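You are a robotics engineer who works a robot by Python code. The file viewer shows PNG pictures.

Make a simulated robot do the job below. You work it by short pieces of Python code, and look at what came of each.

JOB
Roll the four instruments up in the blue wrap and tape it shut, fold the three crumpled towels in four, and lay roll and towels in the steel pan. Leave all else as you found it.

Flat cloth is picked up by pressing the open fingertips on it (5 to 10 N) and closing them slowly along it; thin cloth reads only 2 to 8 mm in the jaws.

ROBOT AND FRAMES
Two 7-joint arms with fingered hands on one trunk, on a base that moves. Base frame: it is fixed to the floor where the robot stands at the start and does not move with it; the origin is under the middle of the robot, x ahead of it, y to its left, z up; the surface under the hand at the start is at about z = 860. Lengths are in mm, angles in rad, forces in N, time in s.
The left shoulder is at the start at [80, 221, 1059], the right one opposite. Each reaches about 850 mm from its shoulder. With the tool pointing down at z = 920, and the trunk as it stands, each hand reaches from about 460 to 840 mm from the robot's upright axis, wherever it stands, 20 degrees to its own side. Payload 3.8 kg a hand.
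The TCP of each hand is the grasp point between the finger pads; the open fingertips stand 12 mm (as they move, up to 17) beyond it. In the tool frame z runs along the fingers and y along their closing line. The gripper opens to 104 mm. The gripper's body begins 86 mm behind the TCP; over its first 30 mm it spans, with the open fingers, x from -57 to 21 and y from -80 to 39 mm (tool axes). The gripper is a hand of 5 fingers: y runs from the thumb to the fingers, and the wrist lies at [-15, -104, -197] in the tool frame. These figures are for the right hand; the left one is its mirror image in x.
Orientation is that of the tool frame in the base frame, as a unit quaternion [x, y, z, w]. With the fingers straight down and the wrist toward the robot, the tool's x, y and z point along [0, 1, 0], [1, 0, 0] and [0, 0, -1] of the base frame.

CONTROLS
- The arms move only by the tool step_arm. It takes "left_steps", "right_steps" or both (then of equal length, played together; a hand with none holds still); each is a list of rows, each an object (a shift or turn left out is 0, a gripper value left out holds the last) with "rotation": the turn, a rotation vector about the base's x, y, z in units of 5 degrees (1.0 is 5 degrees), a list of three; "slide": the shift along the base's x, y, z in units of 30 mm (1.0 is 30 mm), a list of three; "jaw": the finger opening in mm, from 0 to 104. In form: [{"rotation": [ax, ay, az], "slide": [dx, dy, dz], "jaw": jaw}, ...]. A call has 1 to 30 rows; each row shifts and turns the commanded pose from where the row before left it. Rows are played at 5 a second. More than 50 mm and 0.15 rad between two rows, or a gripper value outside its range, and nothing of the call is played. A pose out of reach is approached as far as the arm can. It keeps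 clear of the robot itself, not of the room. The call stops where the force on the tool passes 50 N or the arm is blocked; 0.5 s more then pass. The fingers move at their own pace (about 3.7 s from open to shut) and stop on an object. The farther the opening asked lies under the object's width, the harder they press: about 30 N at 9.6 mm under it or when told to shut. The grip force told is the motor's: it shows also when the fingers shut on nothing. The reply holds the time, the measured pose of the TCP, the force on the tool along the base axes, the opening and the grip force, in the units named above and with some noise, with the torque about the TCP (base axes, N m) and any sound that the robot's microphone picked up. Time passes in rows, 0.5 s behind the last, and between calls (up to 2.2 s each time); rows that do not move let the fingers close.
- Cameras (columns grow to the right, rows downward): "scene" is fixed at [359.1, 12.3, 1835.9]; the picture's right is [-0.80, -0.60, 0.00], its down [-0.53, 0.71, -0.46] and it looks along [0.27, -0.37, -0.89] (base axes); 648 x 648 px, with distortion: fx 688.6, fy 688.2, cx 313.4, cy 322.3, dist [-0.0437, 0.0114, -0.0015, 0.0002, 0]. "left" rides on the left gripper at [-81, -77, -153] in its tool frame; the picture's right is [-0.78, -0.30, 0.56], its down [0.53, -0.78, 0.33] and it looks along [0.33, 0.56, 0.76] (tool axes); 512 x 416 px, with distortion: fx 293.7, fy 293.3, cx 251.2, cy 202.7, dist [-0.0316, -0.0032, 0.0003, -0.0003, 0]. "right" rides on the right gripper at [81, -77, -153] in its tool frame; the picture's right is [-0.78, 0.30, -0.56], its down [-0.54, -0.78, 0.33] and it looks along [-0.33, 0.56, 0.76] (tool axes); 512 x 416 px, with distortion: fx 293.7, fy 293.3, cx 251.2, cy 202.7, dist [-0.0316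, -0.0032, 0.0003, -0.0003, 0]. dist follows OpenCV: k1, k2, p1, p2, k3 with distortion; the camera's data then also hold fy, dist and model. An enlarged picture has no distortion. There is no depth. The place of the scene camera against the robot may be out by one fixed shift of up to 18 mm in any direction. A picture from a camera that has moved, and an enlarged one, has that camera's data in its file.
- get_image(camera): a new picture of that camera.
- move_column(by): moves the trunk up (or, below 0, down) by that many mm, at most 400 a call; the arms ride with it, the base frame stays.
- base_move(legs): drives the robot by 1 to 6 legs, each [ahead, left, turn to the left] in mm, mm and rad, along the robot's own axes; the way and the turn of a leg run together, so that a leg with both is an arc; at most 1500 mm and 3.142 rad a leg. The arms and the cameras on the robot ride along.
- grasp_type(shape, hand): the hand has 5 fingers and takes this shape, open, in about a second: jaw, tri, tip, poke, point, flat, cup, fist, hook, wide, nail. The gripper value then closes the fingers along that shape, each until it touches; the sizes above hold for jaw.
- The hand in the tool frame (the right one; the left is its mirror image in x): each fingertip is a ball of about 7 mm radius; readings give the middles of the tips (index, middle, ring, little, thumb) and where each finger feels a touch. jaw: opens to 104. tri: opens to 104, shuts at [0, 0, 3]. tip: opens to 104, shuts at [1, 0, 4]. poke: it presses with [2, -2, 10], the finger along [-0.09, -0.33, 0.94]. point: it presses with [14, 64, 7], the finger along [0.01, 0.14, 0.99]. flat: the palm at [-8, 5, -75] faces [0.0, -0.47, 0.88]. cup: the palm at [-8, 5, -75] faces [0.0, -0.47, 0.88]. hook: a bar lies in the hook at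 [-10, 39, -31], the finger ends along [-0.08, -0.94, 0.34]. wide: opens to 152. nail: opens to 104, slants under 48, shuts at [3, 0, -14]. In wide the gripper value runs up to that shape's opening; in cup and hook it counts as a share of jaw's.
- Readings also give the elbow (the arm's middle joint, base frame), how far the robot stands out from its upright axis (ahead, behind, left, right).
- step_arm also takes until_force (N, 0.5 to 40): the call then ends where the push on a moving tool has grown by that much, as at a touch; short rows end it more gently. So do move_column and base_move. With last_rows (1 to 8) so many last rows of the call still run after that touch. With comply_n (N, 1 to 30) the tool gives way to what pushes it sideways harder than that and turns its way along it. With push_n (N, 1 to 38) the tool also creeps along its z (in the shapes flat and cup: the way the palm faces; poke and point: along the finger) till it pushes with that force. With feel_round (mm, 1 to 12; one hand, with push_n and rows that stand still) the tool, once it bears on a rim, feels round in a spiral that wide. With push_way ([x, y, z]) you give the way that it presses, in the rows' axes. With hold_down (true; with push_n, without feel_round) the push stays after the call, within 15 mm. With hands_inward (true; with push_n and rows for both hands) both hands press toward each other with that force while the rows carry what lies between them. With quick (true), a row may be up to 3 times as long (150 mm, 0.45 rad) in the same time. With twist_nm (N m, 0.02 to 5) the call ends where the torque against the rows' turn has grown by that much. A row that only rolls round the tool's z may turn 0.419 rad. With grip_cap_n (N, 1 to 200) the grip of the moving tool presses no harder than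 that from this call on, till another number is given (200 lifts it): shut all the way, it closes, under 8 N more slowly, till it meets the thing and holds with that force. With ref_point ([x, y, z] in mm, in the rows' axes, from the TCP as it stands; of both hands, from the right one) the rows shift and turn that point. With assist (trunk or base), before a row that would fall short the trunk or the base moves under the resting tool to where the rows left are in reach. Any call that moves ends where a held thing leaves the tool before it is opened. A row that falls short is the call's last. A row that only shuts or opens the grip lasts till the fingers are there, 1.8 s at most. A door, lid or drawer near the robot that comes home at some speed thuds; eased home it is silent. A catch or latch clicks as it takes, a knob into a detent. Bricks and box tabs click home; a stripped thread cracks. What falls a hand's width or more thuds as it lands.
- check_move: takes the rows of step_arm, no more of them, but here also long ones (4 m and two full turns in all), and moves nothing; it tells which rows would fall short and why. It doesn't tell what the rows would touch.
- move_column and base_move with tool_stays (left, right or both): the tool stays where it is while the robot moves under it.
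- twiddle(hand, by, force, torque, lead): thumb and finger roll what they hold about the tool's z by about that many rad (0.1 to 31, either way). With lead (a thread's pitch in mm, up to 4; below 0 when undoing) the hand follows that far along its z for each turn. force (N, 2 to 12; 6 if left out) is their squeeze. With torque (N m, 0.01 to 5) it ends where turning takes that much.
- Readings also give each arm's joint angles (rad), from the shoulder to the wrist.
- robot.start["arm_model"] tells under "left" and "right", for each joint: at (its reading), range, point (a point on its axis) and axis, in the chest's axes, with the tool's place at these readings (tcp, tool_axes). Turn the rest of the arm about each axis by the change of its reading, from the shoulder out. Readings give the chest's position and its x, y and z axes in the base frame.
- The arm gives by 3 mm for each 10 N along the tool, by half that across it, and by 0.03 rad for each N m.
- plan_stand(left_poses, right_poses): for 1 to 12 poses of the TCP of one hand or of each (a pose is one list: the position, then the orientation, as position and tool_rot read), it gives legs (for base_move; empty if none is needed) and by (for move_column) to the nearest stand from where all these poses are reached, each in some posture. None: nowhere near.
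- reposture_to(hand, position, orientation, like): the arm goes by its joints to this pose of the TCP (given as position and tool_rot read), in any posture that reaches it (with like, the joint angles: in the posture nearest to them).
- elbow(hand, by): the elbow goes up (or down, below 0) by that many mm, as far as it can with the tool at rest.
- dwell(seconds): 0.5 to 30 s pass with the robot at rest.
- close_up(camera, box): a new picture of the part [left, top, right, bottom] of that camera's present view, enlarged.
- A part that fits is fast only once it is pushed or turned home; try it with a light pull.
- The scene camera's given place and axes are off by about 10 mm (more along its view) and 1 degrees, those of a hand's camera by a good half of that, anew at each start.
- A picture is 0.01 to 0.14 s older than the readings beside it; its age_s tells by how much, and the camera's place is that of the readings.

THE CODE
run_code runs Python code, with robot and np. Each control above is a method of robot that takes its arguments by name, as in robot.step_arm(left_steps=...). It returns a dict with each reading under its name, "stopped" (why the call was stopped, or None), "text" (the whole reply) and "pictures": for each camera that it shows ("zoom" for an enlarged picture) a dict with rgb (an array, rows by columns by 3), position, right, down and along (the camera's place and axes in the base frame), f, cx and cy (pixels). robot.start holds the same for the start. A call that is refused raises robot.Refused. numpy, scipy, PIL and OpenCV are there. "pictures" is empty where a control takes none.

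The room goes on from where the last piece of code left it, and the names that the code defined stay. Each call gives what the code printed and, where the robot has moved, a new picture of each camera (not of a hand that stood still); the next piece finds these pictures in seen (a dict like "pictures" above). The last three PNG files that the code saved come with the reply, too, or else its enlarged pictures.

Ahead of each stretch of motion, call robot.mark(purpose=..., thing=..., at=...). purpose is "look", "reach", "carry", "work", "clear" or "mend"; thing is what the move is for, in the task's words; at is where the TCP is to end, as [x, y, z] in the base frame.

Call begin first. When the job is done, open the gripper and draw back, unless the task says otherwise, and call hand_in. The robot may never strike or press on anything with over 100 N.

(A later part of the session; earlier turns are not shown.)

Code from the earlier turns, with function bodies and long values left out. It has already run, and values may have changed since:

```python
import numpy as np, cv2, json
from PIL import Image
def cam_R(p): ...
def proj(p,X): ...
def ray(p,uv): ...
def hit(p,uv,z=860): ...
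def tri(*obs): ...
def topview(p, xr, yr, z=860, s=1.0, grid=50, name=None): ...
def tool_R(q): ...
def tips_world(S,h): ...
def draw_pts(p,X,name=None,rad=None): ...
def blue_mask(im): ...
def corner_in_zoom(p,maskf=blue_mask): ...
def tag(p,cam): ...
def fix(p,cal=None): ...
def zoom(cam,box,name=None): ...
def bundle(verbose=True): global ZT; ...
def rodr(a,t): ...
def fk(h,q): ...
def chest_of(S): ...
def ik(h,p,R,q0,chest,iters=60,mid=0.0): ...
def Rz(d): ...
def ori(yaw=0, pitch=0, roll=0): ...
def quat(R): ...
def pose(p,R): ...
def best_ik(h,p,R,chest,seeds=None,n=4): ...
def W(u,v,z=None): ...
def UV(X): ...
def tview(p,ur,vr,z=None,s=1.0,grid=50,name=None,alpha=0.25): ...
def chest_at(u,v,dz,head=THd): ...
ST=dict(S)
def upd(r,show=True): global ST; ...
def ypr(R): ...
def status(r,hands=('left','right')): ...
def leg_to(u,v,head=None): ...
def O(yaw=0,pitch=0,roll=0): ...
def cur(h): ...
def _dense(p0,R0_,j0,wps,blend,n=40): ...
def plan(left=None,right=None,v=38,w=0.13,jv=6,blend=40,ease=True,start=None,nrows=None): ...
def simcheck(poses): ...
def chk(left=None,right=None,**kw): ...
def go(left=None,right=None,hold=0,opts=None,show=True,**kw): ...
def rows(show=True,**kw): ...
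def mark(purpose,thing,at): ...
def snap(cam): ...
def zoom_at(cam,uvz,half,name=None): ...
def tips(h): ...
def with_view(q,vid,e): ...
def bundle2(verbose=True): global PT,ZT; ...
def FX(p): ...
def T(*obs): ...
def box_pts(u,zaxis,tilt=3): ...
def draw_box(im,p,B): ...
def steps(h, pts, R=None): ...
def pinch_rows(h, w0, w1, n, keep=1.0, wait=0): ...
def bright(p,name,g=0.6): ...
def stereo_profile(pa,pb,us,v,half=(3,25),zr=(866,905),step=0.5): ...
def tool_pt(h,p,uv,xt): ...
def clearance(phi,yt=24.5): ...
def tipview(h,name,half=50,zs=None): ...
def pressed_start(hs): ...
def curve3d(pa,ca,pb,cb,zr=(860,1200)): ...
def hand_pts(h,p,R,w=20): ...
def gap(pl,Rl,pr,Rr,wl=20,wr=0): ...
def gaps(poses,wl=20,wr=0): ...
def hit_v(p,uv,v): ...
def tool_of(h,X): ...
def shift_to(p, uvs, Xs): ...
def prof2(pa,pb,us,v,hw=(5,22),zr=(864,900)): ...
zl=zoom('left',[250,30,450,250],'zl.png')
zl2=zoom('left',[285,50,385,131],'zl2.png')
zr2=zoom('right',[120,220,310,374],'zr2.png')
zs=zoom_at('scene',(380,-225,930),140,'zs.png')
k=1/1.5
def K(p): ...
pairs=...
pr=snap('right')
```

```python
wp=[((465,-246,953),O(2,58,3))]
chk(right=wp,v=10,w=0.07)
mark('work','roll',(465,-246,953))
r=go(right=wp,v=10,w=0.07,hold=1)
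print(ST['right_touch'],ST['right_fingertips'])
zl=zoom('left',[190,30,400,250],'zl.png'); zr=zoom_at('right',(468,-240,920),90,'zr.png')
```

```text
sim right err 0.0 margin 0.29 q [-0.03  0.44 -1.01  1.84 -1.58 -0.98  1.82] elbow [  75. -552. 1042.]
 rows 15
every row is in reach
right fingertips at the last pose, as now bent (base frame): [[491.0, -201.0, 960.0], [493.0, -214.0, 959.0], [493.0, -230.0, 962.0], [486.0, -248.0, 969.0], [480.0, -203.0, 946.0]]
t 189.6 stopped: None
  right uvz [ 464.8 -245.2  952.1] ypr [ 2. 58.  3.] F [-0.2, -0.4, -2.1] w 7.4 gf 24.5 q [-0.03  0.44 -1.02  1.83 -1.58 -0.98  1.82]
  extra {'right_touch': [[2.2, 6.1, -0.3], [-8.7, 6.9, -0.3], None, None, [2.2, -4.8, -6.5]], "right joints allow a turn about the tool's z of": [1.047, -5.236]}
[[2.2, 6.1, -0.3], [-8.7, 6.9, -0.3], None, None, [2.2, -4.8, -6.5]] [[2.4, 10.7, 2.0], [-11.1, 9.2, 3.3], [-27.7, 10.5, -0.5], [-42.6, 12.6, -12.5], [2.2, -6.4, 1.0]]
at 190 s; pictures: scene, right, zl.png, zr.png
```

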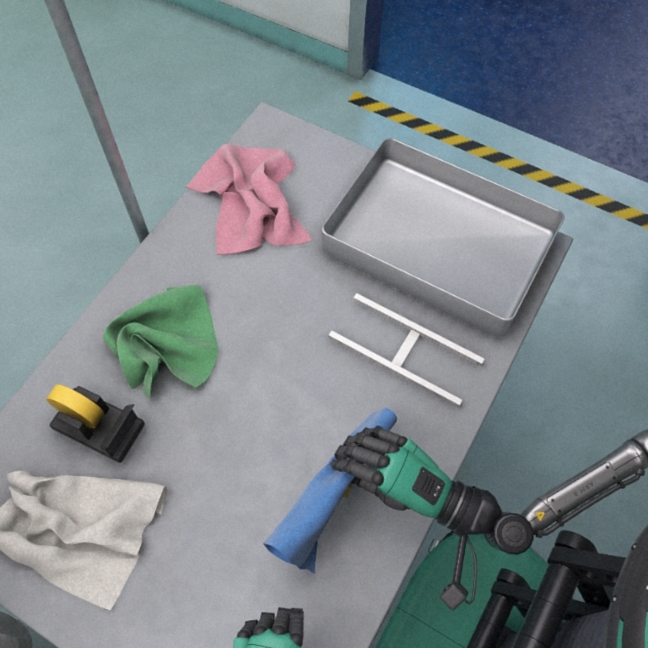

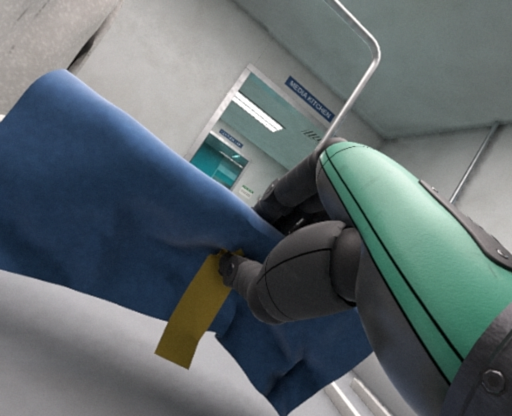

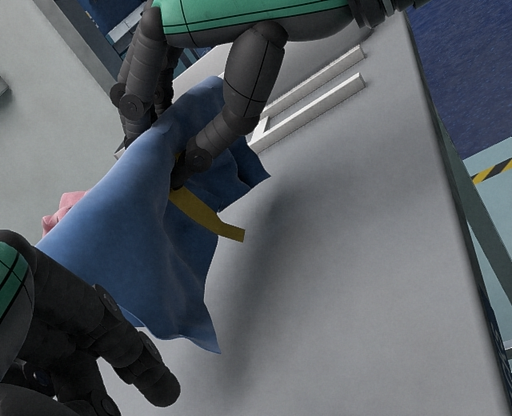

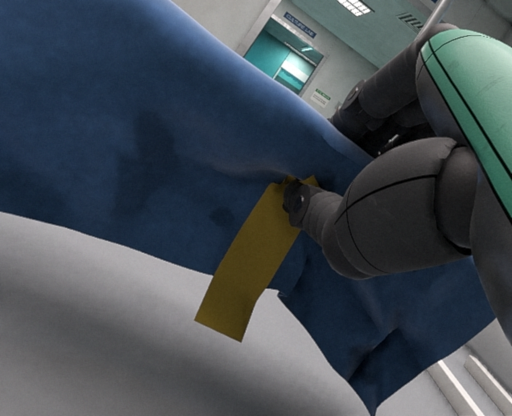

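```python
zl2=zoom('left',[245,105,335,178],'zl2.png')
im=np.array(Image.open('zl2.png')); Image.fromarray(cv2.resize((255*(im/255.)**0.6).astype(np.uint8),None,fx=1.5,fy=1.5,interpolation=cv2.INTER_CUBIC)).save('zl2.png')
for n,a,b in [('end L',(243,242),(194,321)),('end R',(245,230),(241,343)),('edge L',(218,234),(213,275)),('bend L',(169,197),(270,184)),('corner R',(270,177),(372,415))]:
    print(n,T((zl,a),(zr,b)))
ps=snap('scene')
print('tail L',T((zl,(221,353)),(ps,(314,573))))
```

```text
end L (array([ 449.9, -229.5,  885.4]), array([0.1, 0.1]))
end R (array([ 455.7, -253.7,  881.4]), array([0.3, 0.3]))
edge L (array([ 459.6, -228.3,  899.8]), array([0.7, 0.7]))
bend L (array([ 470.4, -230. ,  939.9]), array([3.3, 3.3]))
corner R (array([ 446. , -321. ,  880.5]), array([0.9, 0.9]))
tail L (array([ 435. , -119.6,  891.6]), array([3.2, 3.2]))
at 190 s; pictures: zl2.png
```

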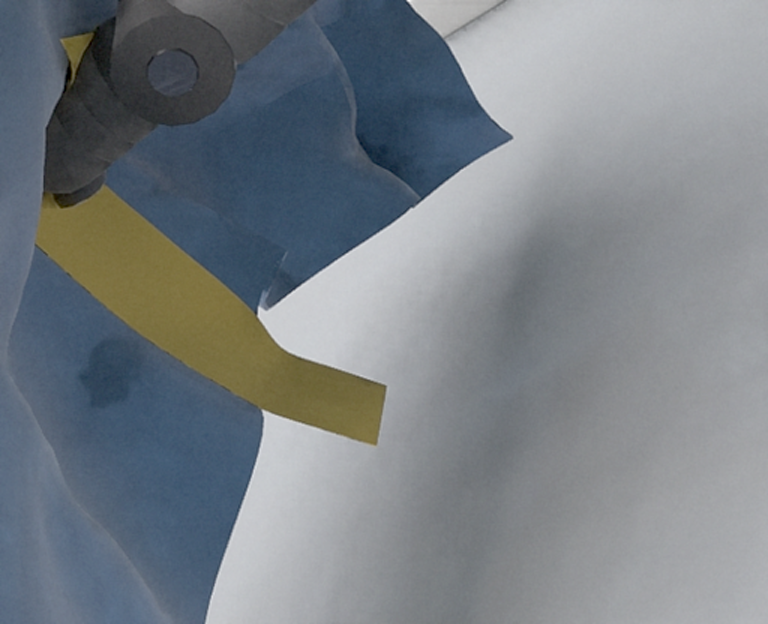

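```python
mark('work','roll',(412,-247,920))
wp=[((464,-245.2,935.5),O(2,58,3)),((453,-245.6,932),O(2,58,3)),((430,-246.4,928.5),O(2,57,3)),((412,-247,920),O(2,54,3))]
chk(right=wp,v=6,w=0.07)
r=go(right=wp,v=[7,5,5,5],w=0.07,blend=5,hold=1)
zl2=zoom('left',[260,95,370,184],'zl2.png'); zr=zoom_at('right',(430,-240,890),90,'zr.png')
im=np.array(Image.open('zl2.png')); Image.fromarray(cv2.resize((255*(im/255.)**0.6).astype(np.uint8),None,fx=1.5,fy=1.5,interpolation=cv2.INTER_CUBIC)).save('zl2.png')
bright(snap('left'),'l.png',0.7)
```

```text
sim right err 0.0 margin 0.66 q [-0.07  0.5  -1.12  1.85 -1.57 -1.09  1.85] elbow [  61. -566. 1048.]
 rows 13
every row is in reach
right fingertips at the last pose, as now bent (base frame): [[439.0, -207.0, 928.0], [440.0, -220.0, 926.0], [441.0, -237.0, 929.0], [435.0, -254.0, 937.0], [427.0, -209.0, 914.0]]
t 193.3 stopped: None
  right uvz [ 411.8 -247.5  919.5] ypr [ 2.2 54.1  2.7] F [1.4, 0.1, -3.2] w 7.4 gf 25.1 q [-0.13  0.48 -1.06  1.85 -1.62 -1.04  1.85]
  extra {'right_touch': [[2.0, 6.8, 0.8], [-8.9, 6.5, 0.6], None, None, [2.2, -4.5, -5.7]], "right joints allow a turn about the tool's z of": [0.524, -5.236]}
at 193 s; pictures: scene, right, zr.png, zl2.png, l.png
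```

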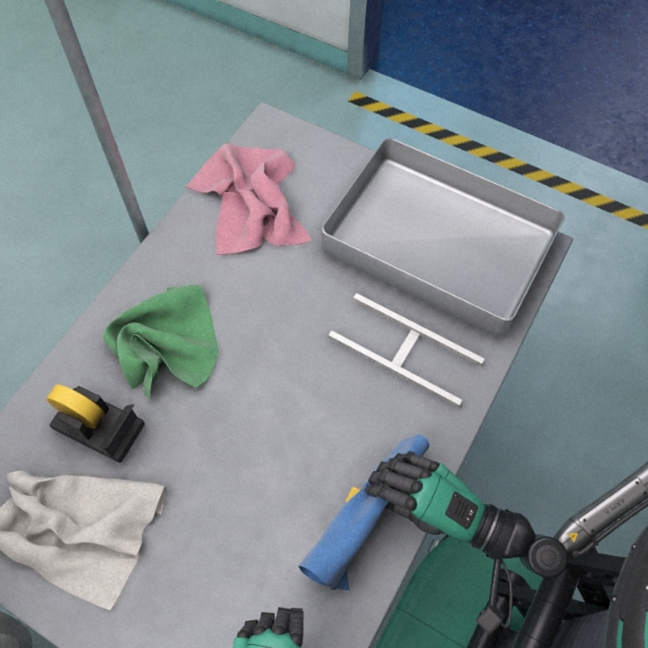

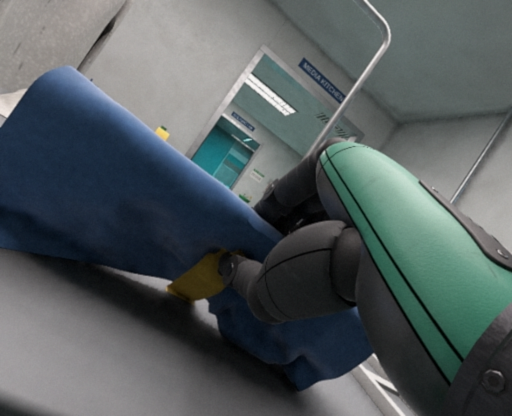

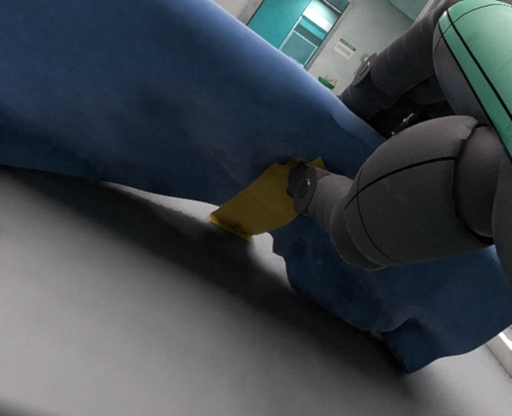

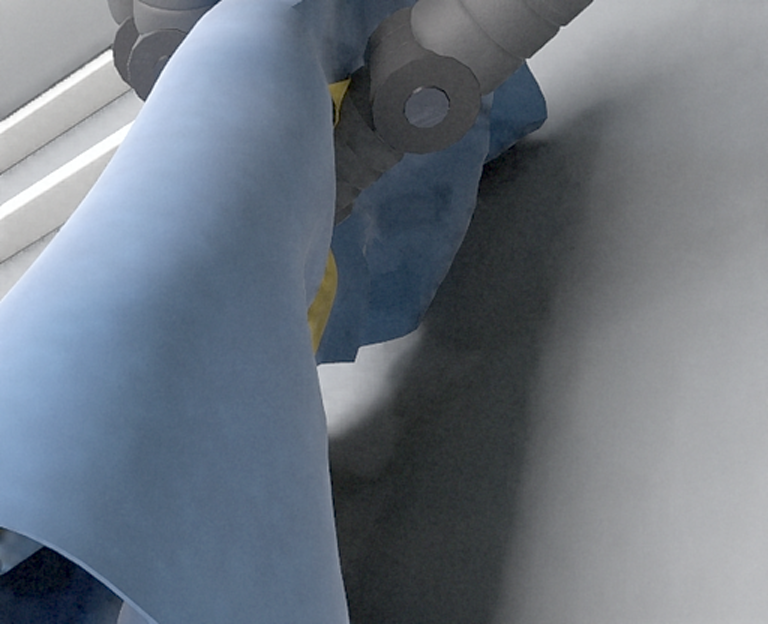

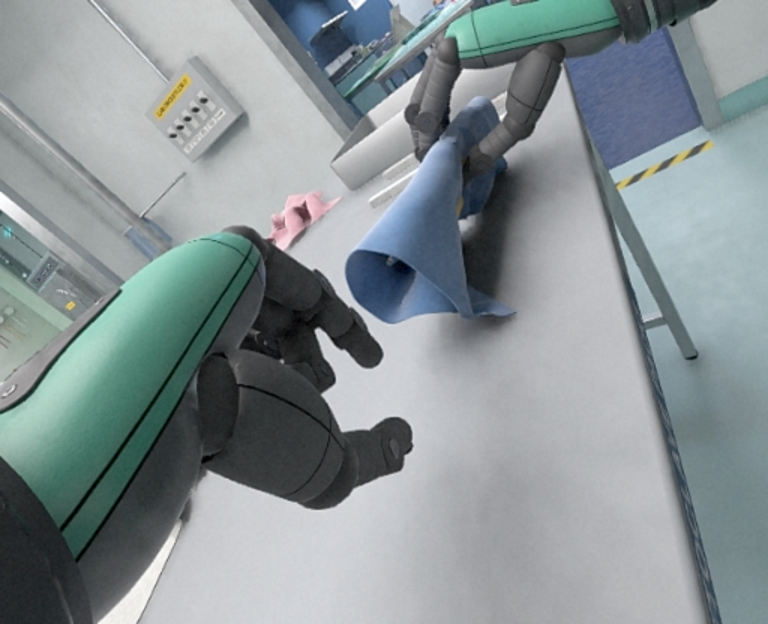

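```python
def enh(n,g=0.6,f=1.5):
    im=np.array(Image.open(n)); Image.fromarray(cv2.resize((255*(im/255.)**g).astype(np.uint8),None,fx=f,fy=f,interpolation=cv2.INTER_CUBIC)).save(n)
zs=zoom('scene',[300,445,408,553],'zs.png'); zr2=zoom('right',[150,235,250,316],'zr2.png'); enh('zr2.png',0.5)
zl2=zoom('left',[215,125,355,239],'zl2.png'); enh('zl2.png',0.6)
```

```text
at 193 s; pictures: zs.png, zr2.png, zl2.png
```

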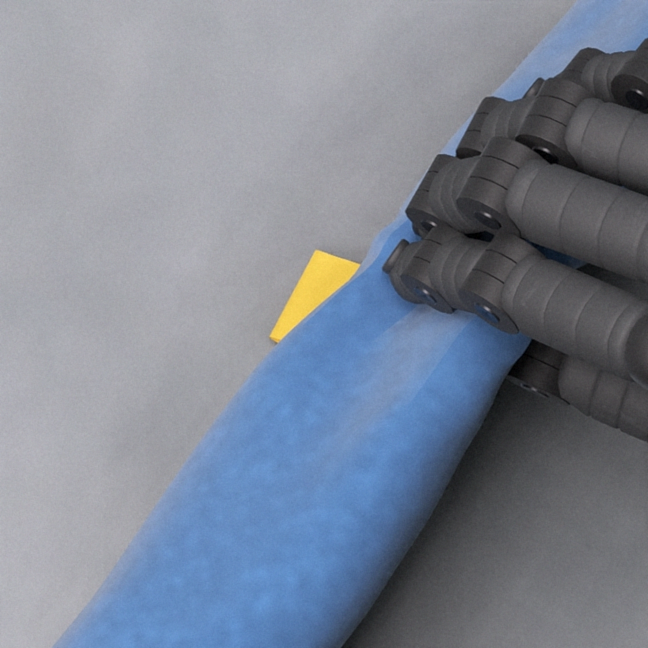

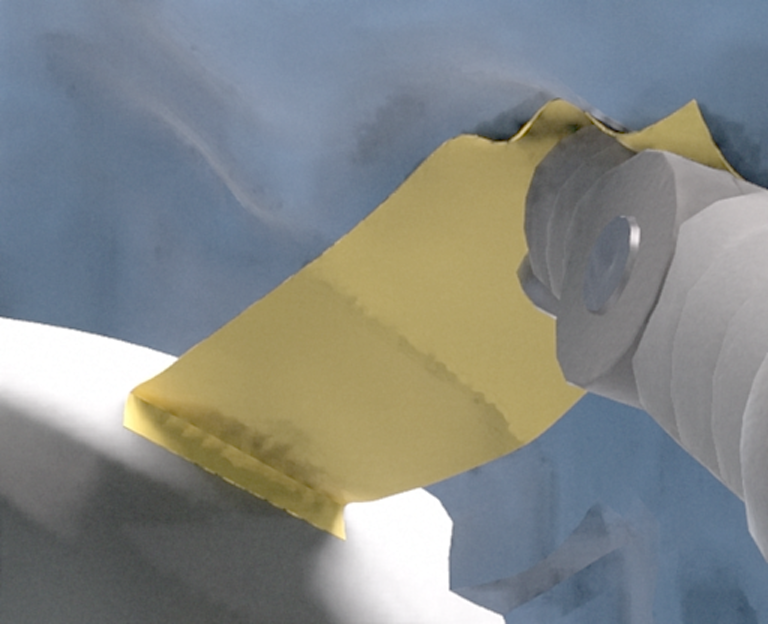

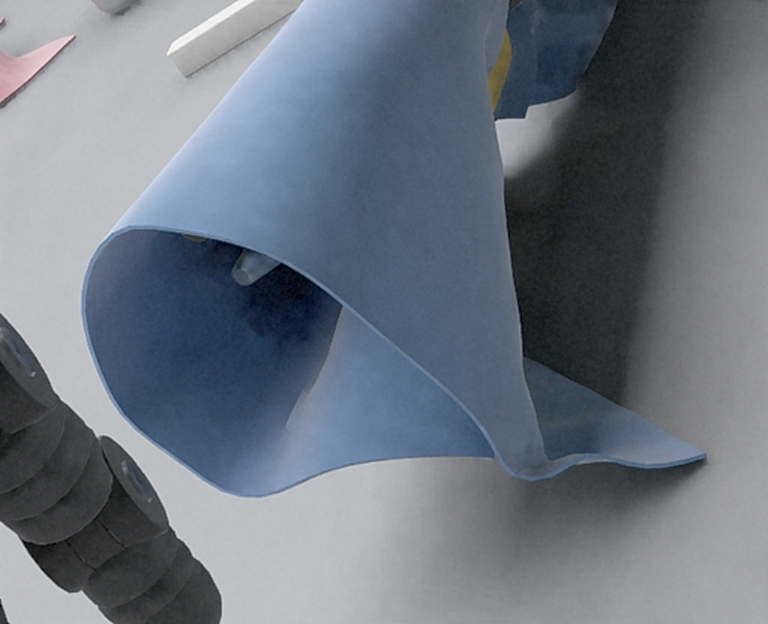

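```python
zs2=zoom('scene',[275,500,383,608],'zs2.png'); enh('zs2.png',0.7,1.2)
zr3=zoom('right',[0,100,260,311],'zr3.png'); enh('zr3.png',0.45,1.6)
zr4=zoom('right',[180,250,384,416],'zr4.png'); enh('zr4.png',0.45,1.6)
```

```text
at 193 s; pictures: zs2.png, zr3.png, zr4.png
```

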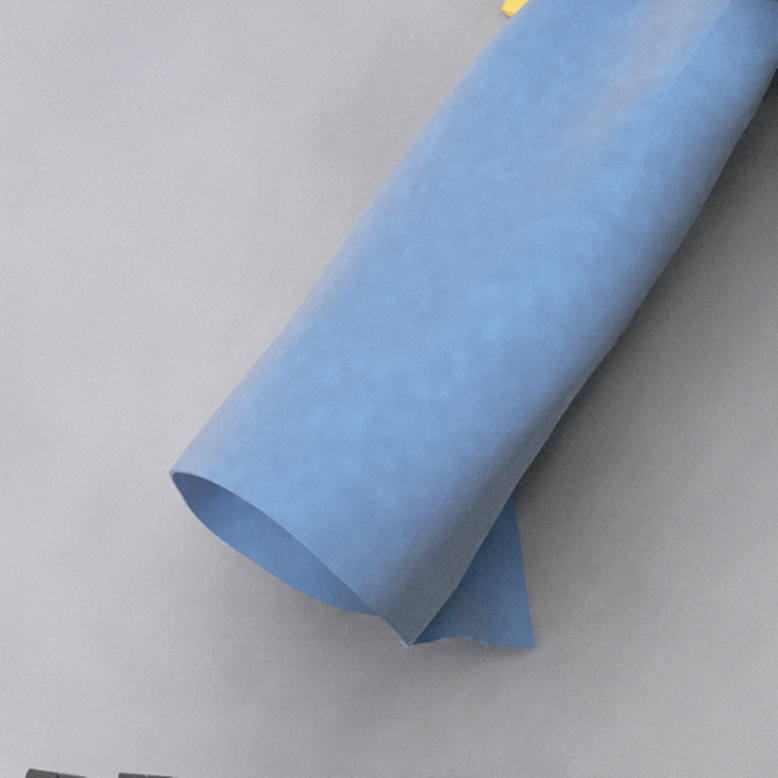

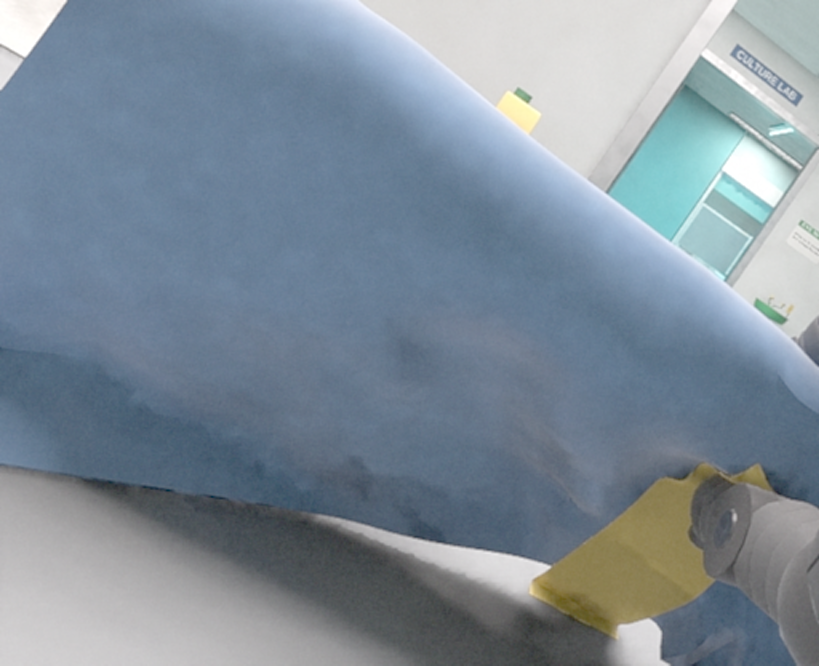

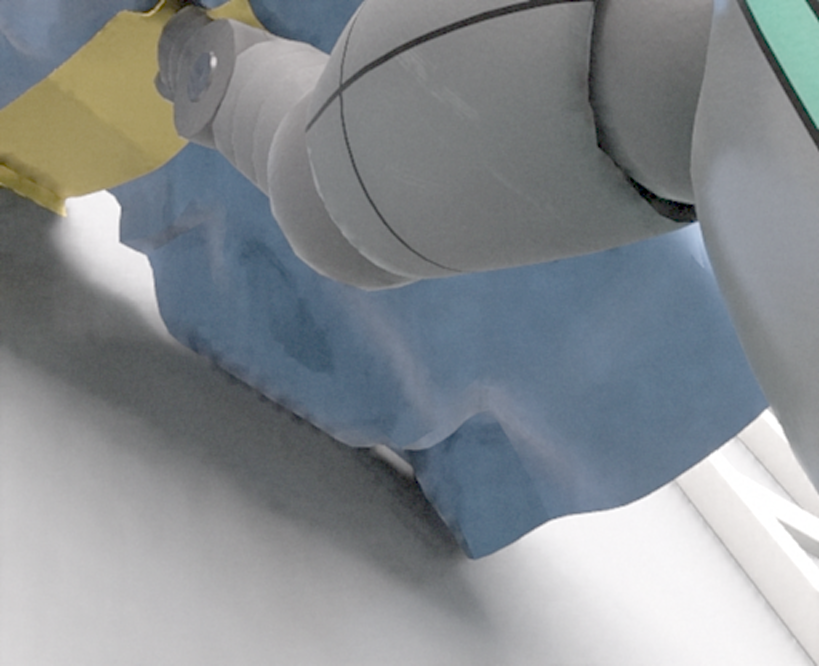

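```python
k2=1/1.2
print('corner',T((zl2,K((706,458))),(zs2,(534*k2,647*k2))))
print('tail low',T((zl2,K((525,478))),(zs2,(405*k2,645*k2))))
print('front top',T((zl2,K((100,245))),(zs2,(172*k2,472*k2))))
def onv(p,px,v):
    p=fix(p); o=UV(p['position']); d=UV(p['position']+ray(p,px))-o; return (o+d*(v-o[1])/d[1]).round(1)
for px in [(706,458),(600,460),(525,478),(490,440),(420,365),(340,300),(250,248),(130,228),(85,300),(120,410),(250,495),(330,470),(400,458),(495,457)]:
    print(px,onv(zl2,K(px),-117))
for v in [-125,-140,-160]: print('tips',v,onv(zl2,K((243,275)),v),onv(zl2,K((195,238)),v), onv(zl2,K((345,305)),v), onv(zl2,K((290,425)),v))
print('tape L',T((zr2,K((128,398))),(zs,(270,338))),'tape R',T((zr2,K((345,505))),(zs,(316,250))))
print(tips('right'))
```

```text
corner (array([ 384.8, -129.1,  865.7]), array([2.6, 2.6]))
tail low (array([ 404.2, -114.8,  885.5]), array([1.9, 1.9]))
front top (array([ 444.2, -116.1,  950.4]), array([6., 6.]))
(706, 458) [ 382.1 -117.   874.6]
(600, 460) [ 395.8 -117.   881.1]
(525, 478) [ 407.9 -117.   883. ]
(490, 440) [ 408.2 -117.   892.2]
(420, 365) [ 408.9 -117.   909.6]
(340, 300) [ 412.  -117.   925.4]
(250, 248) [ 417.8 -117.   939.5]
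(130, 228) [ 431.1 -117.   951.4]
(85, 300) [ 446.7 -117.   944.9]
(120, 410) [ 457.4 -117.   925.1]
(250, 495) [ 450.3 -117.   900. ]
(330, 470) [ 434.5 -117.   898.4]
(400, 458) [ 422.8 -117.   895.4]
(495, 457) [ 409.5 -117.   888.8]
tips -125 [ 427.4 -125.   932.4] [ 429.4 -125.   941.6] [ 417.1 -125.   919.9] [ 440.3 -125.   904.2]
tips -140 [ 437.7 -140.   925.2] [ 439.9 -140.   935.1] [ 426.6 -140.   911.7] [ 451.8 -140.   894.8]
tips -160 [ 451.6 -160.   915.6] [ 454.  -160.   926.5] [ 439.4 -160.   900.8] [ 467.  -160.   882.2]
tape L (array([ 447. , -228.4,  867.8]), array([1.3, 1.3])) tape R (array([ 448.1, -252.2,  867.8]), array([1.3, 1.3]))
[[ 419.5 -244.7  927.1]
 [ 420.7 -258.   924.7]
 [ 419.7 -274.9  927.5]
 [ 412.4 -290.6  935.8]
 [ 408.1 -244.7  913.6]]
at 193 s; pictures: none, as the robot has not moved
```

```python
mark('work','roll',(394,-248,914))
wp=[((394,-248,914),O(2,42,3))]
chk(right=wp+[((392,-248,897),O(2,10,3)),((402,-248,890),O(2,-15,3)),((418,-248,884),O(2,-30,3))],v=6,w=0.07)
r=go(right=wp,v=4,w=0.06,hold=1)
zs=zoom('scene',[315,450,423,558],'zs.png'); zr2=zoom('right',[120,215,250,320],'zr2.png'); enh('zr2.png',0.5)
zl2=zoom('left',[215,75,395,240],'zl2.png'); enh('zl2.png',0.6)
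```

```text
sim right err 0.0 margin 0.31 q [ 0.37  0.24 -0.76  1.73  0.37 -1.7   0.79] elbow [ 192. -498. 1054.]
 rows 23
every row is in reach
right fingertips at the last pose, as now bent (base frame): [[445.0, -208.0, 877.0], [444.0, -221.0, 877.0], [450.0, -237.0, 879.0], [459.0, -252.0, 888.0], [430.0, -209.0, 888.0]]
t 195.0 stopped: None
  right uvz [ 393.3 -247.7  914.4] ypr [ 2.2 41.9  2.8] F [0.1, -0.2, -1.8] w 7.0 gf 25.2 q [-0.19  0.49 -1.02  2.01 -1.33 -1.    1.59]
  extra {'right_touch': [[3.2, 17.4, -18.4], [-8.8, 6.2, -0.6], None, None, [2.4, -4.5, -6.2]], "right joints allow a turn about the tool's z of": [0.524, -5.585]}
at 196 s; pictures: scene, right, zs.png, zr2.png, zl2.png
```

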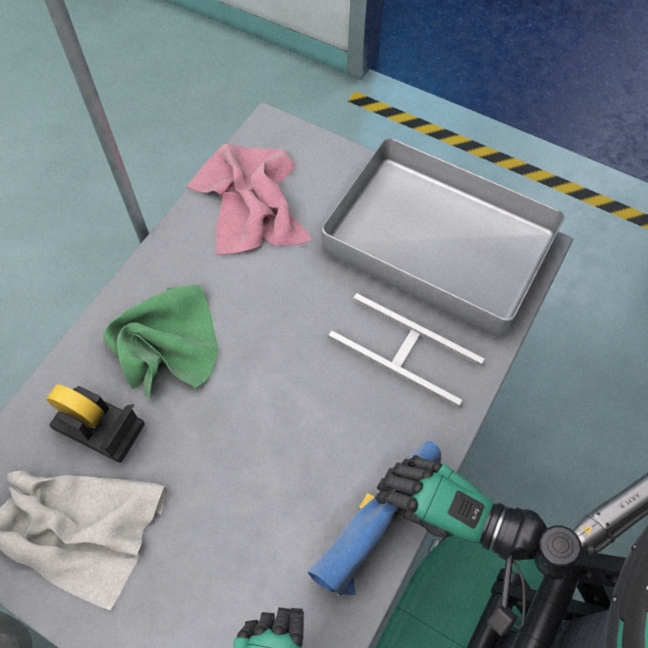

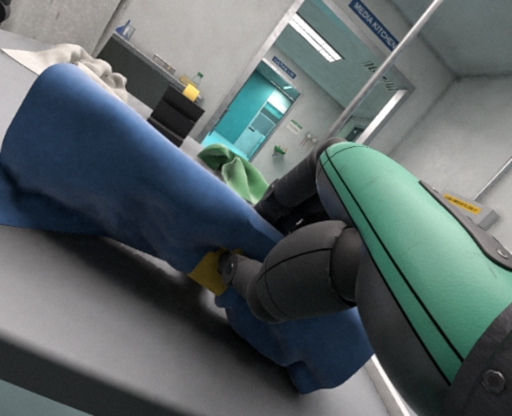

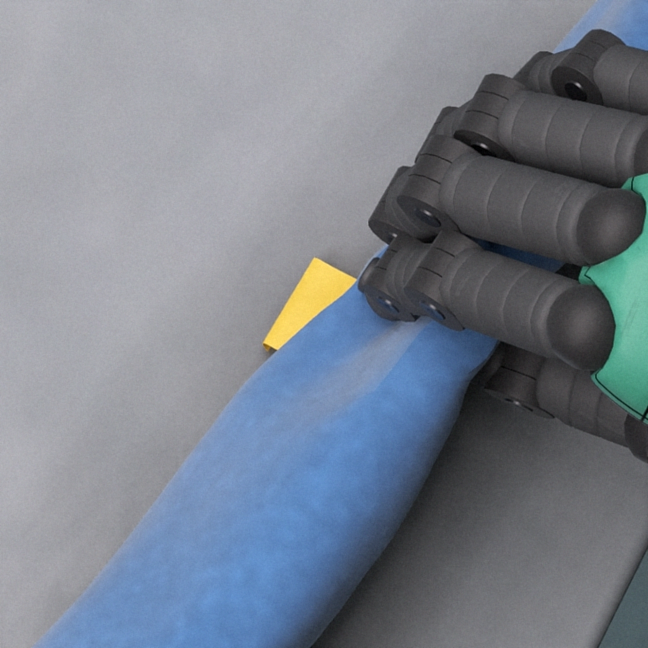

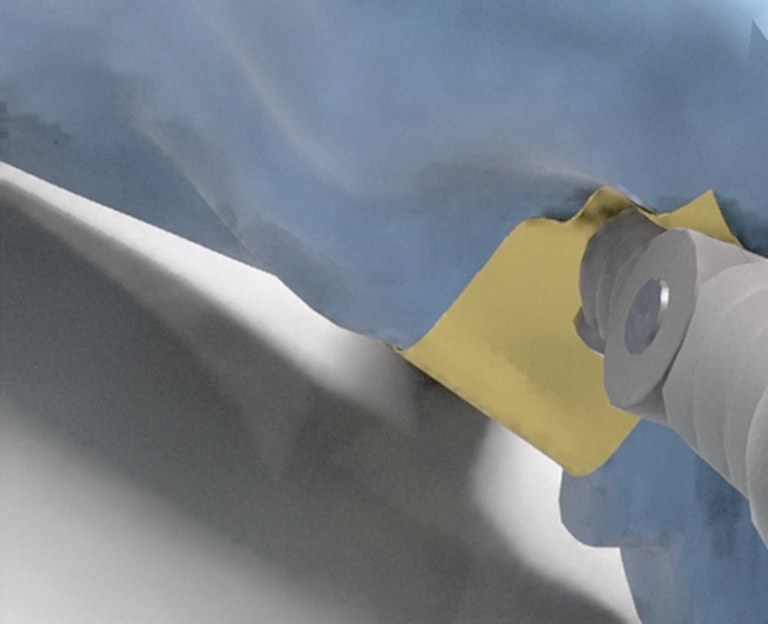

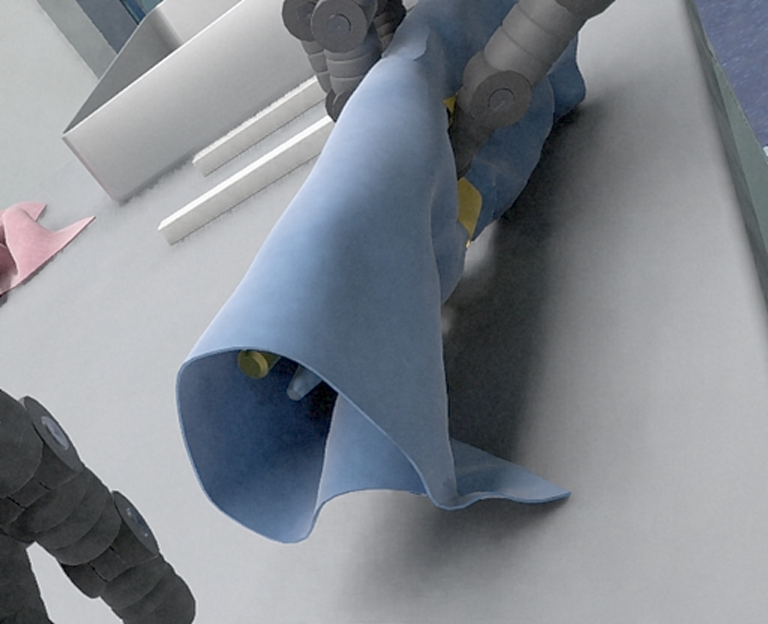

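```python
print('kink L',T((zl2,K((470,245))),(zr2,K((403,351)))))
print('bend L',T((zl2,K((459,182))),(zr2,K((522,220)))))
print('tip L',UV(hit(fix(zs),(263,345),870)),'tip R',UV(hit(fix(zs),(314,258),870)))
print(tips('right'), UV(fix(zr2)['position']))
for v in [-125,-135,-150]: print('tips',v,onv(zl2,K((255,363)),v),onv(zl2,K((294,393)),v))
for px in [(570,493),(450,508),(425,495),(370,490),(320,500),(295,540),(215,500),(178,380),(240,347),(340,395),(410,460)]:
    print(px,onv(zl2,K(px),-117))
```

```text
kink L (array([ 399.2, -230.2,  882.3]), array([0.8, 0.8]))
bend L (array([ 391.9, -229.7,  903.8]), array([3.1, 3.1]))
tip L [ 425.69594013 -231.73456678  870.        ] tip R [ 425.38386802 -255.92851536  870.        ]
[[ 402.4 -244.8  920.1]
 [ 403.1 -258.2  917.7]
 [ 402.8 -275.   920.8]
 [ 397.4 -290.7  930.5]
 [ 389.  -244.9  910.1]] [ 233.80055962 -188.72074625  982.3498628 ]
tips -125 [ 415.2 -125.   931.1] [ 412.7 -125.   920.3]
tips -135 [ 421.5 -135.   926.3] [ 418.8 -135.   914.8]
tips -150 [ 431. -150.  919.] [ 428.1 -150.   906.6]
(570, 493) [ 372.5 -117.   874.1]
(450, 508) [ 396.6 -117.   881.6]
(425, 495) [ 399.3 -117.   887.4]
(370, 490) [ 409.1 -117.   894.2]
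(320, 500) [ 420.9 -117.   896.8]
(295, 540) [ 434.  -117.   888.9]
(215, 500) [ 443.2 -117.   908.3]
(178, 380) [ 427.6 -117.   939.9]
(240, 347) [ 410.4 -117.   939.8]
(340, 395) [ 399.6 -117.   919.4]
(410, 460) [ 396.7 -117.   897.5]
at 196 s; pictures: none, as the robot has not moved
```

```python
def camview(h,uvz,R,targets):
    Xc=W(*uvz); 
    p0=fix(snap(h)); P0,R0=cur(h)
    M=R@R0.T
    p=dict(p0); p['position']=Xc+M@(p0['position']-P0)
    for k_ in ['right','down','along']: p[k_]=M@np.array(p0[k_])
    return UV(p['position']).round(0), [proj(p,W(*t)).round(0).tolist() for t in targets], proj(p,Xc).round(0)
tg=[(405,-246,900),(415,-117,910),(425,-243,870)]
for uvz,yp in [((520,-140,910),(-120,35)),((540,-160,905),(-120,45)),((510,-130,915),(-130,25)),((530,-170,905),(-110,45)),((545,-190,905),(-125,35))]:
    R=O(yp[0],yp[1],0); print(uvz,yp,camview('left',uvz,R,tg))
    chk(left=[(uvz,R)],v=25,w=0.12)
```

```text
(520, -140, 910) (-120, 35) (array([523.,  32., 994.]), [[303.0, 157.0], [383.0, 150.0], [308.0, 191.0]], array([252., 260.]))
 sim left err 23.6 margin 0.11 q [ 1.07  0.28 -1.5   0.44 -0.59  1.7   1.01] elbow [ 324.   46. 1177.]
 rows 9
left hand would fall short: row 9 (row 9: the arm is stretched; short by 8.0 mm and 0.052 rad; the last pose is in reach with the trunk moved by -150.0 mm; with assist the robot looks for a place from which the rows are in reach)
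left fingertips at the last pose, as now bent (base frame): [[522.0, -112.0, 918.0], [551.0, -72.0, 947.0], [569.0, -72.0, 951.0], [581.0, -72.0, 956.0], [536.0, -82.0, 896.0]]
(540, -160, 905) (-120, 45) (array([549.,  23., 962.]), [[338.0, 159.0], [429.0, 125.0], [342.0, 194.0]], array([252., 260.]))
 sim left err 69.3 margin 0.08 q [ 1.04  0.26 -1.47  0.42 -0.47  1.76  1.01] elbow [ 320.   39. 1169.]
 rows 9
left hand would fall short: row 7, 8, 9 (row 7: the arm is stretched; short by 7.0 mm and 0.035 rad; the last pose is in reach with the trunk moved by -200.0 mm; with assist the robot looks for a place from which the rows are in reach)
left fingertips at the last pose, as now bent (base frame): [[545.0, -128.0, 917.0], [575.0, -84.0, 936.0], [593.0, -83.0, 939.0], [605.0, -83.0, 943.0], [557.0, -102.0, 889.0]]
(510, -130, 915) (-130, 25) (array([ 532.,   26., 1024.]), [[260.0, 161.0], [344.0, 156.0], [268.0, 193.0]], array([252., 260.]))
 sim left err 2.3 margin 0.16 q [ 1.14  0.11 -1.56  0.19 -0.77  1.83  0.88] elbow [ 336.   -5. 1191.]
 rows 10
every row is in reach
left fingertips at the last pose, as now bent (base frame): [[508.0, -102.0, 920.0], [540.0, -73.0, 956.0], [557.0, -76.0, 962.0], [568.0, -79.0, 968.0], [529.0, -72.0, 904.0]]
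(530, -170, 905) (-110, 45) (array([507.,  12., 962.]), [[357.0, 153.0], [451.0, 136.0], [360.0, 193.0]], array([252., 260.]))
 sim left err 26.6 margin 0.06 q [ 1.02  0.1  -1.46  0.1  -0.42  1.78  0.95] elbow [ 320.   -7. 1161.]
 rows 8
left hand would fall short: row 7, 8 (row 7: the arm is stretched; short by 6.0 mm and 0.017 rad; the last pose is in reach with the trunk moved by -150.0 mm; with assist the robot looks for a place from which the rows are in reach)
left fingertips at the last pose, as now bent (base frame): [[538.0, -140.0, 916.0], [561.0, -92.0, 936.0], [578.0, -88.0, 939.0], [590.0, -85.0, 943.0], [546.0, -112.0, 889.0]]
(545, -190, 905) (-125, 35) (array([563., -19., 989.]), [[334.0, 138.0], [469.0, 101.0], [341.0, 176.0]], array([252., 260.]))
 sim left err 58.7 margin 0.09 q [ 1.11  0.03 -1.53  0.13 -0.6   1.81  0.95] elbow [ 332.  -29. 1184.]
 rows 9
left hand would fall short: row 7, 8, 9 (row 7: the arm is stretched; short by 5.0 mm and 0.017 rad; the last pose is in reach with the trunk moved by -200.0 mm; with assist the robot looks for a place from which the rows are in reach)
left fingertips at the last pose, as now bent (base frame): [[550.0, -158.0, 914.0], [582.0, -121.0, 942.0], [599.0, -123.0, 946.0], [611.0, -124.0, 952.0], [567.0, -130.0, 891.0]]
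at 196 s; pictures: scene
```

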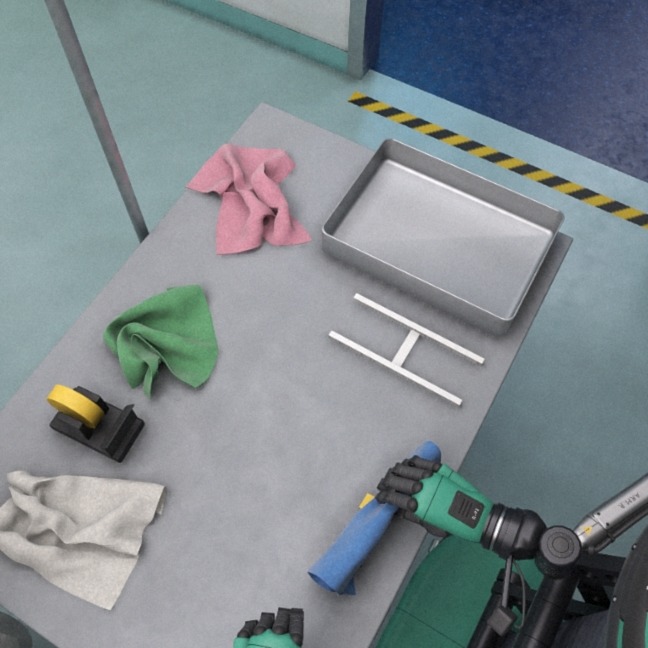

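```python
wp=[((490,-60,922),O(-95,28,0)),((515,-135,917),O(-125,26,0))]
chk(left=wp,v=30,w=0.13)
mark('look','tape seam of the roll',(515,-135,917))
r=go(left=wp,v=30,w=0.13)
zl=zoom_at('left',(410,-200,900),90,'zl.png'); enh('zl.png',0.6)
zl2=zoom_at('left',(410,-246,895),45,'zl2.png'); enh('zl2.png',0.55)
```

```text
sim left err 0.0 margin 0.28 q [ 1.13  0.21 -1.55  0.36 -0.71  1.73  0.97] elbow [ 334.   24. 1190.]
 rows 9
every row is in reach
left fingertips at the last pose, as now bent (base frame): [[515.0, -107.0, 923.0], [544.0, -74.0, 958.0], [562.0, -76.0, 964.0], [573.0, -78.0, 970.0], [533.0, -76.0, 906.0]]
t 198.4 stopped: None
  left uvz [ 514.6 -135.4  916.9] ypr [-125.    26.    -0.2] F [0.5, -0.4, -0.8] w 27.7 gf 0.1 q [ 1.16  0.21 -1.7   0.36 -0.57  1.71  0.96]
  extra {'right_touch': [[2.9, 17.5, -18.6], [-8.3, 6.0, 0.2], None, None, [2.6, -4.0, -6.6]], "left joints allow a turn about the tool's z of": [0.0, -1.745]}
at 198 s; pictures: scene, left, zl.png, zl2.png
```

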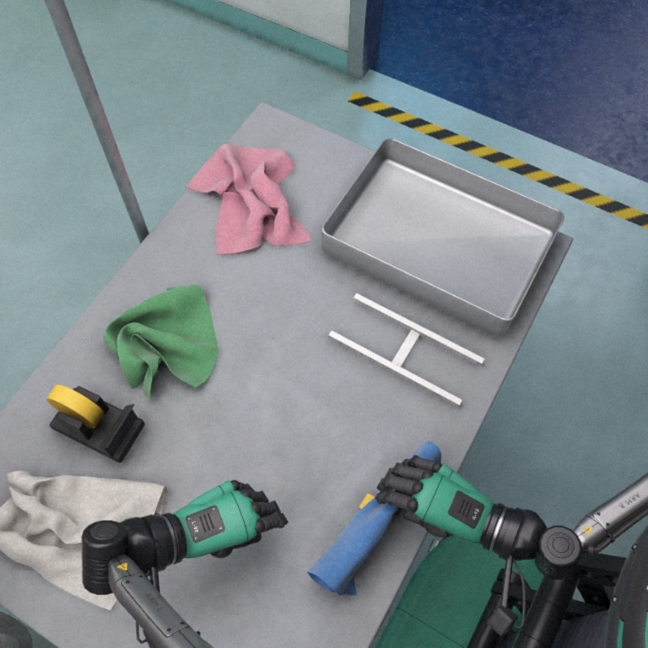

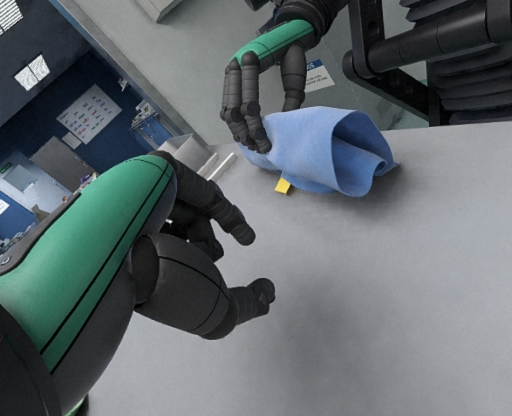

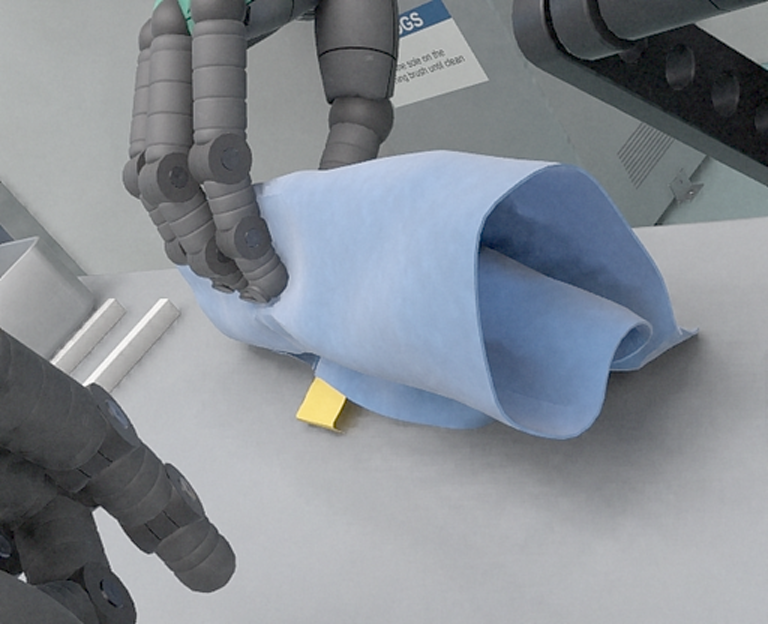

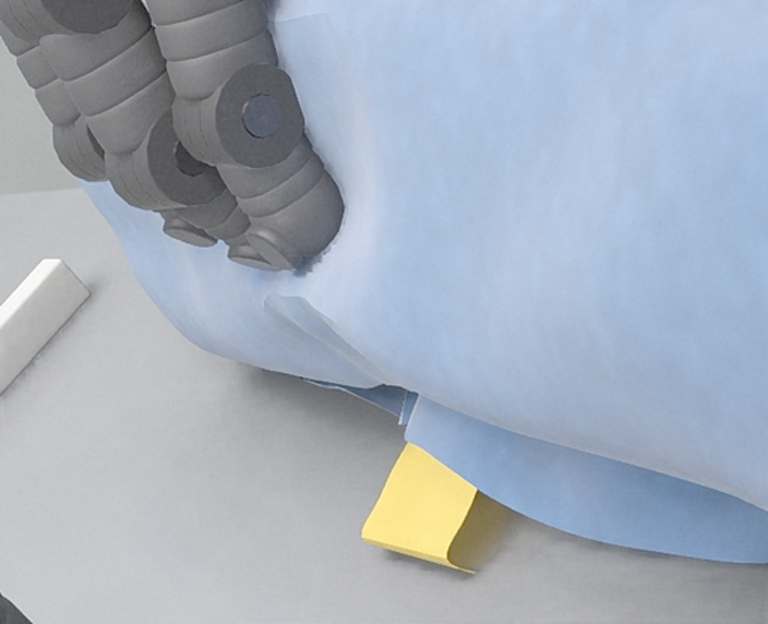

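```python
mark('work','roll',(396,-248,893))
wp=[((392,-248,901),O(2,16,3)),((396,-248,893),O(2,-6,3))]
r=go(right=wp,v=4,w=0.07,blend=5,hold=1)
zl=zoom_at('left',(410,-200,890),90,'zl.png'); enh('zl.png',0.8)
zl2=zoom_at('left',(405,-246,885),45,'zl2.png'); enh('zl2.png',0.7)
zr=zoom_at('right',(390,-235,880),70,'zr.png'); enh('zr.png',0.6)
```

```text
t 201.5 stopped: None
  right uvz [ 396.3 -248.1  893.1] ypr [ 2.  -6.2  3.1] F [0.2, 0.0, -0.8] w 6.6 gf 24.9 q [ 0.03  0.3  -0.77  2.07 -0.12 -1.46  0.81]
  extra {'right_touch': [[8.0, 16.8, -19.4], [-10.0, 5.0, -1.4], None, None, [3.8, -4.8, -5.4]], "right joints allow a turn about the tool's z of": [0.873, -4.189]}
at 202 s; pictures: scene, right, zl.png, zl2.png, zr.png
```

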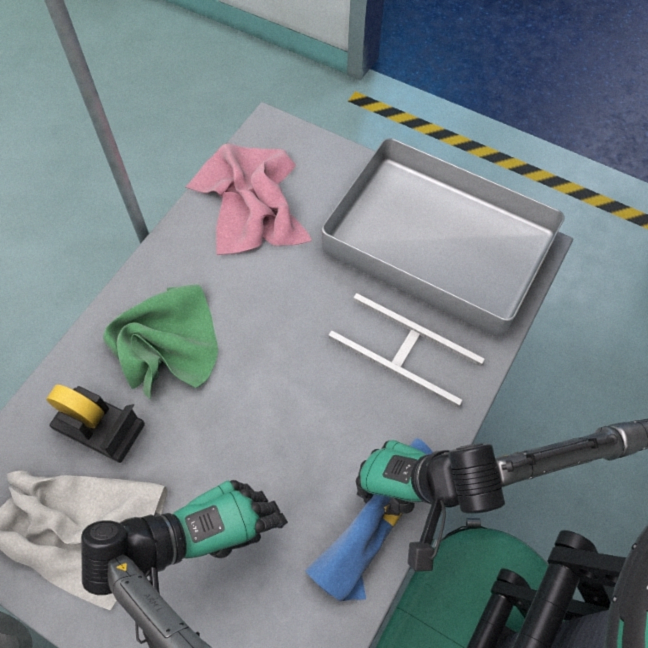

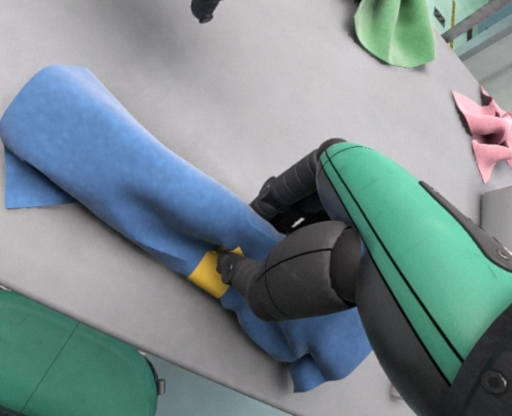

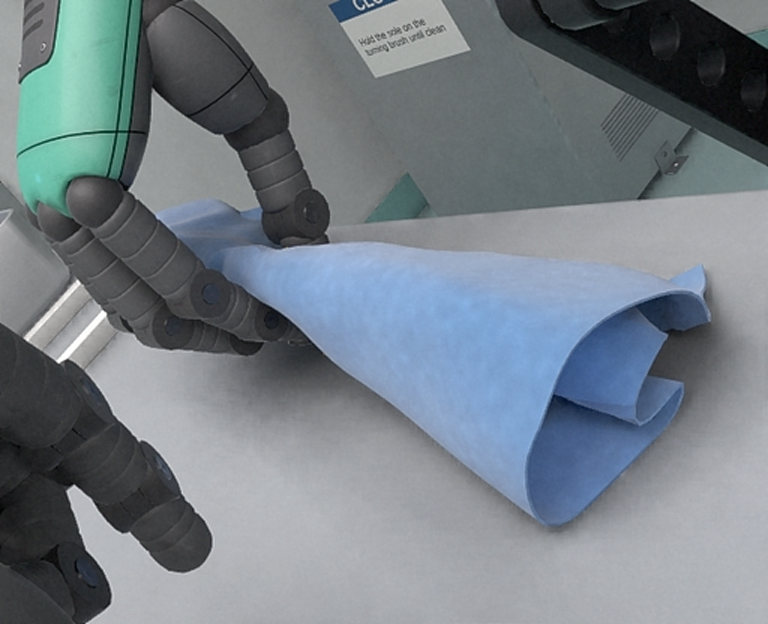

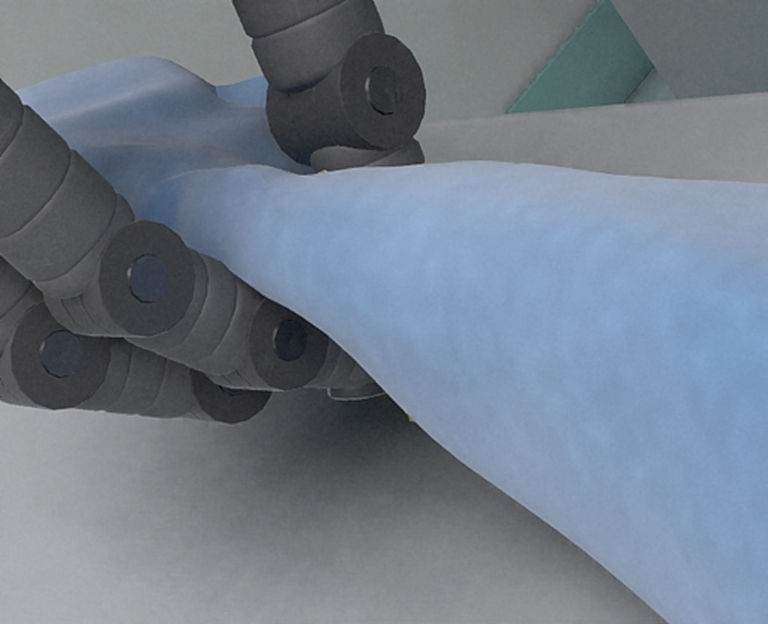

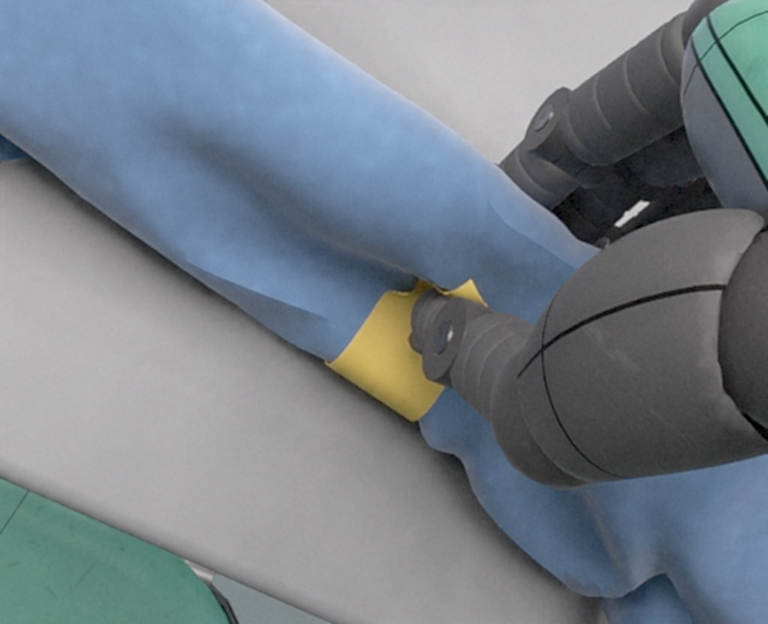

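```python
for z in [867,870,873]: print('tip',UV(hit(fix(zl2),K((410,418)),z)))
for z in [868,872,876]: print('rear fold',UV(hit(fix(zr),K((327,362)),z)),UV(hit(fix(zr),K((415,421)),z)))
print('bend',UV(hit(fix(zr),K((385,292)),880)))
print(tips('right'))
zl3=zoom_at('left',(398,-246,872),28,'zl3.png'); enh('zl3.png',0.5)
```

```text
tip [ 410.02706169 -251.11853321  867.        ]
tip [ 412.21857098 -245.88923987  870.        ]
tip [ 414.41008027 -240.65994654  873.        ]
rear fold [ 375.02124991 -231.41582166  868.        ] [ 373.27408439 -257.48509585  868.        ]
rear fold [ 374.26069143 -230.43837975  872.        ] [ 372.55080445 -255.95142461  872.        ]
rear fold [ 373.50013294 -229.46093785  876.        ] [ 371.82752451 -254.41775337  876.        ]
bend [ 392.75329613 -232.65774727  880.        ]
[[ 408.  -242.3  887.2]
 [ 405.4 -258.7  888.2]
 [ 407.6 -275.4  891. ]
 [ 411.4 -290.8  901.9]
 [ 390.4 -244.2  893.4]]
at 205 s; pictures: zl3.png
```

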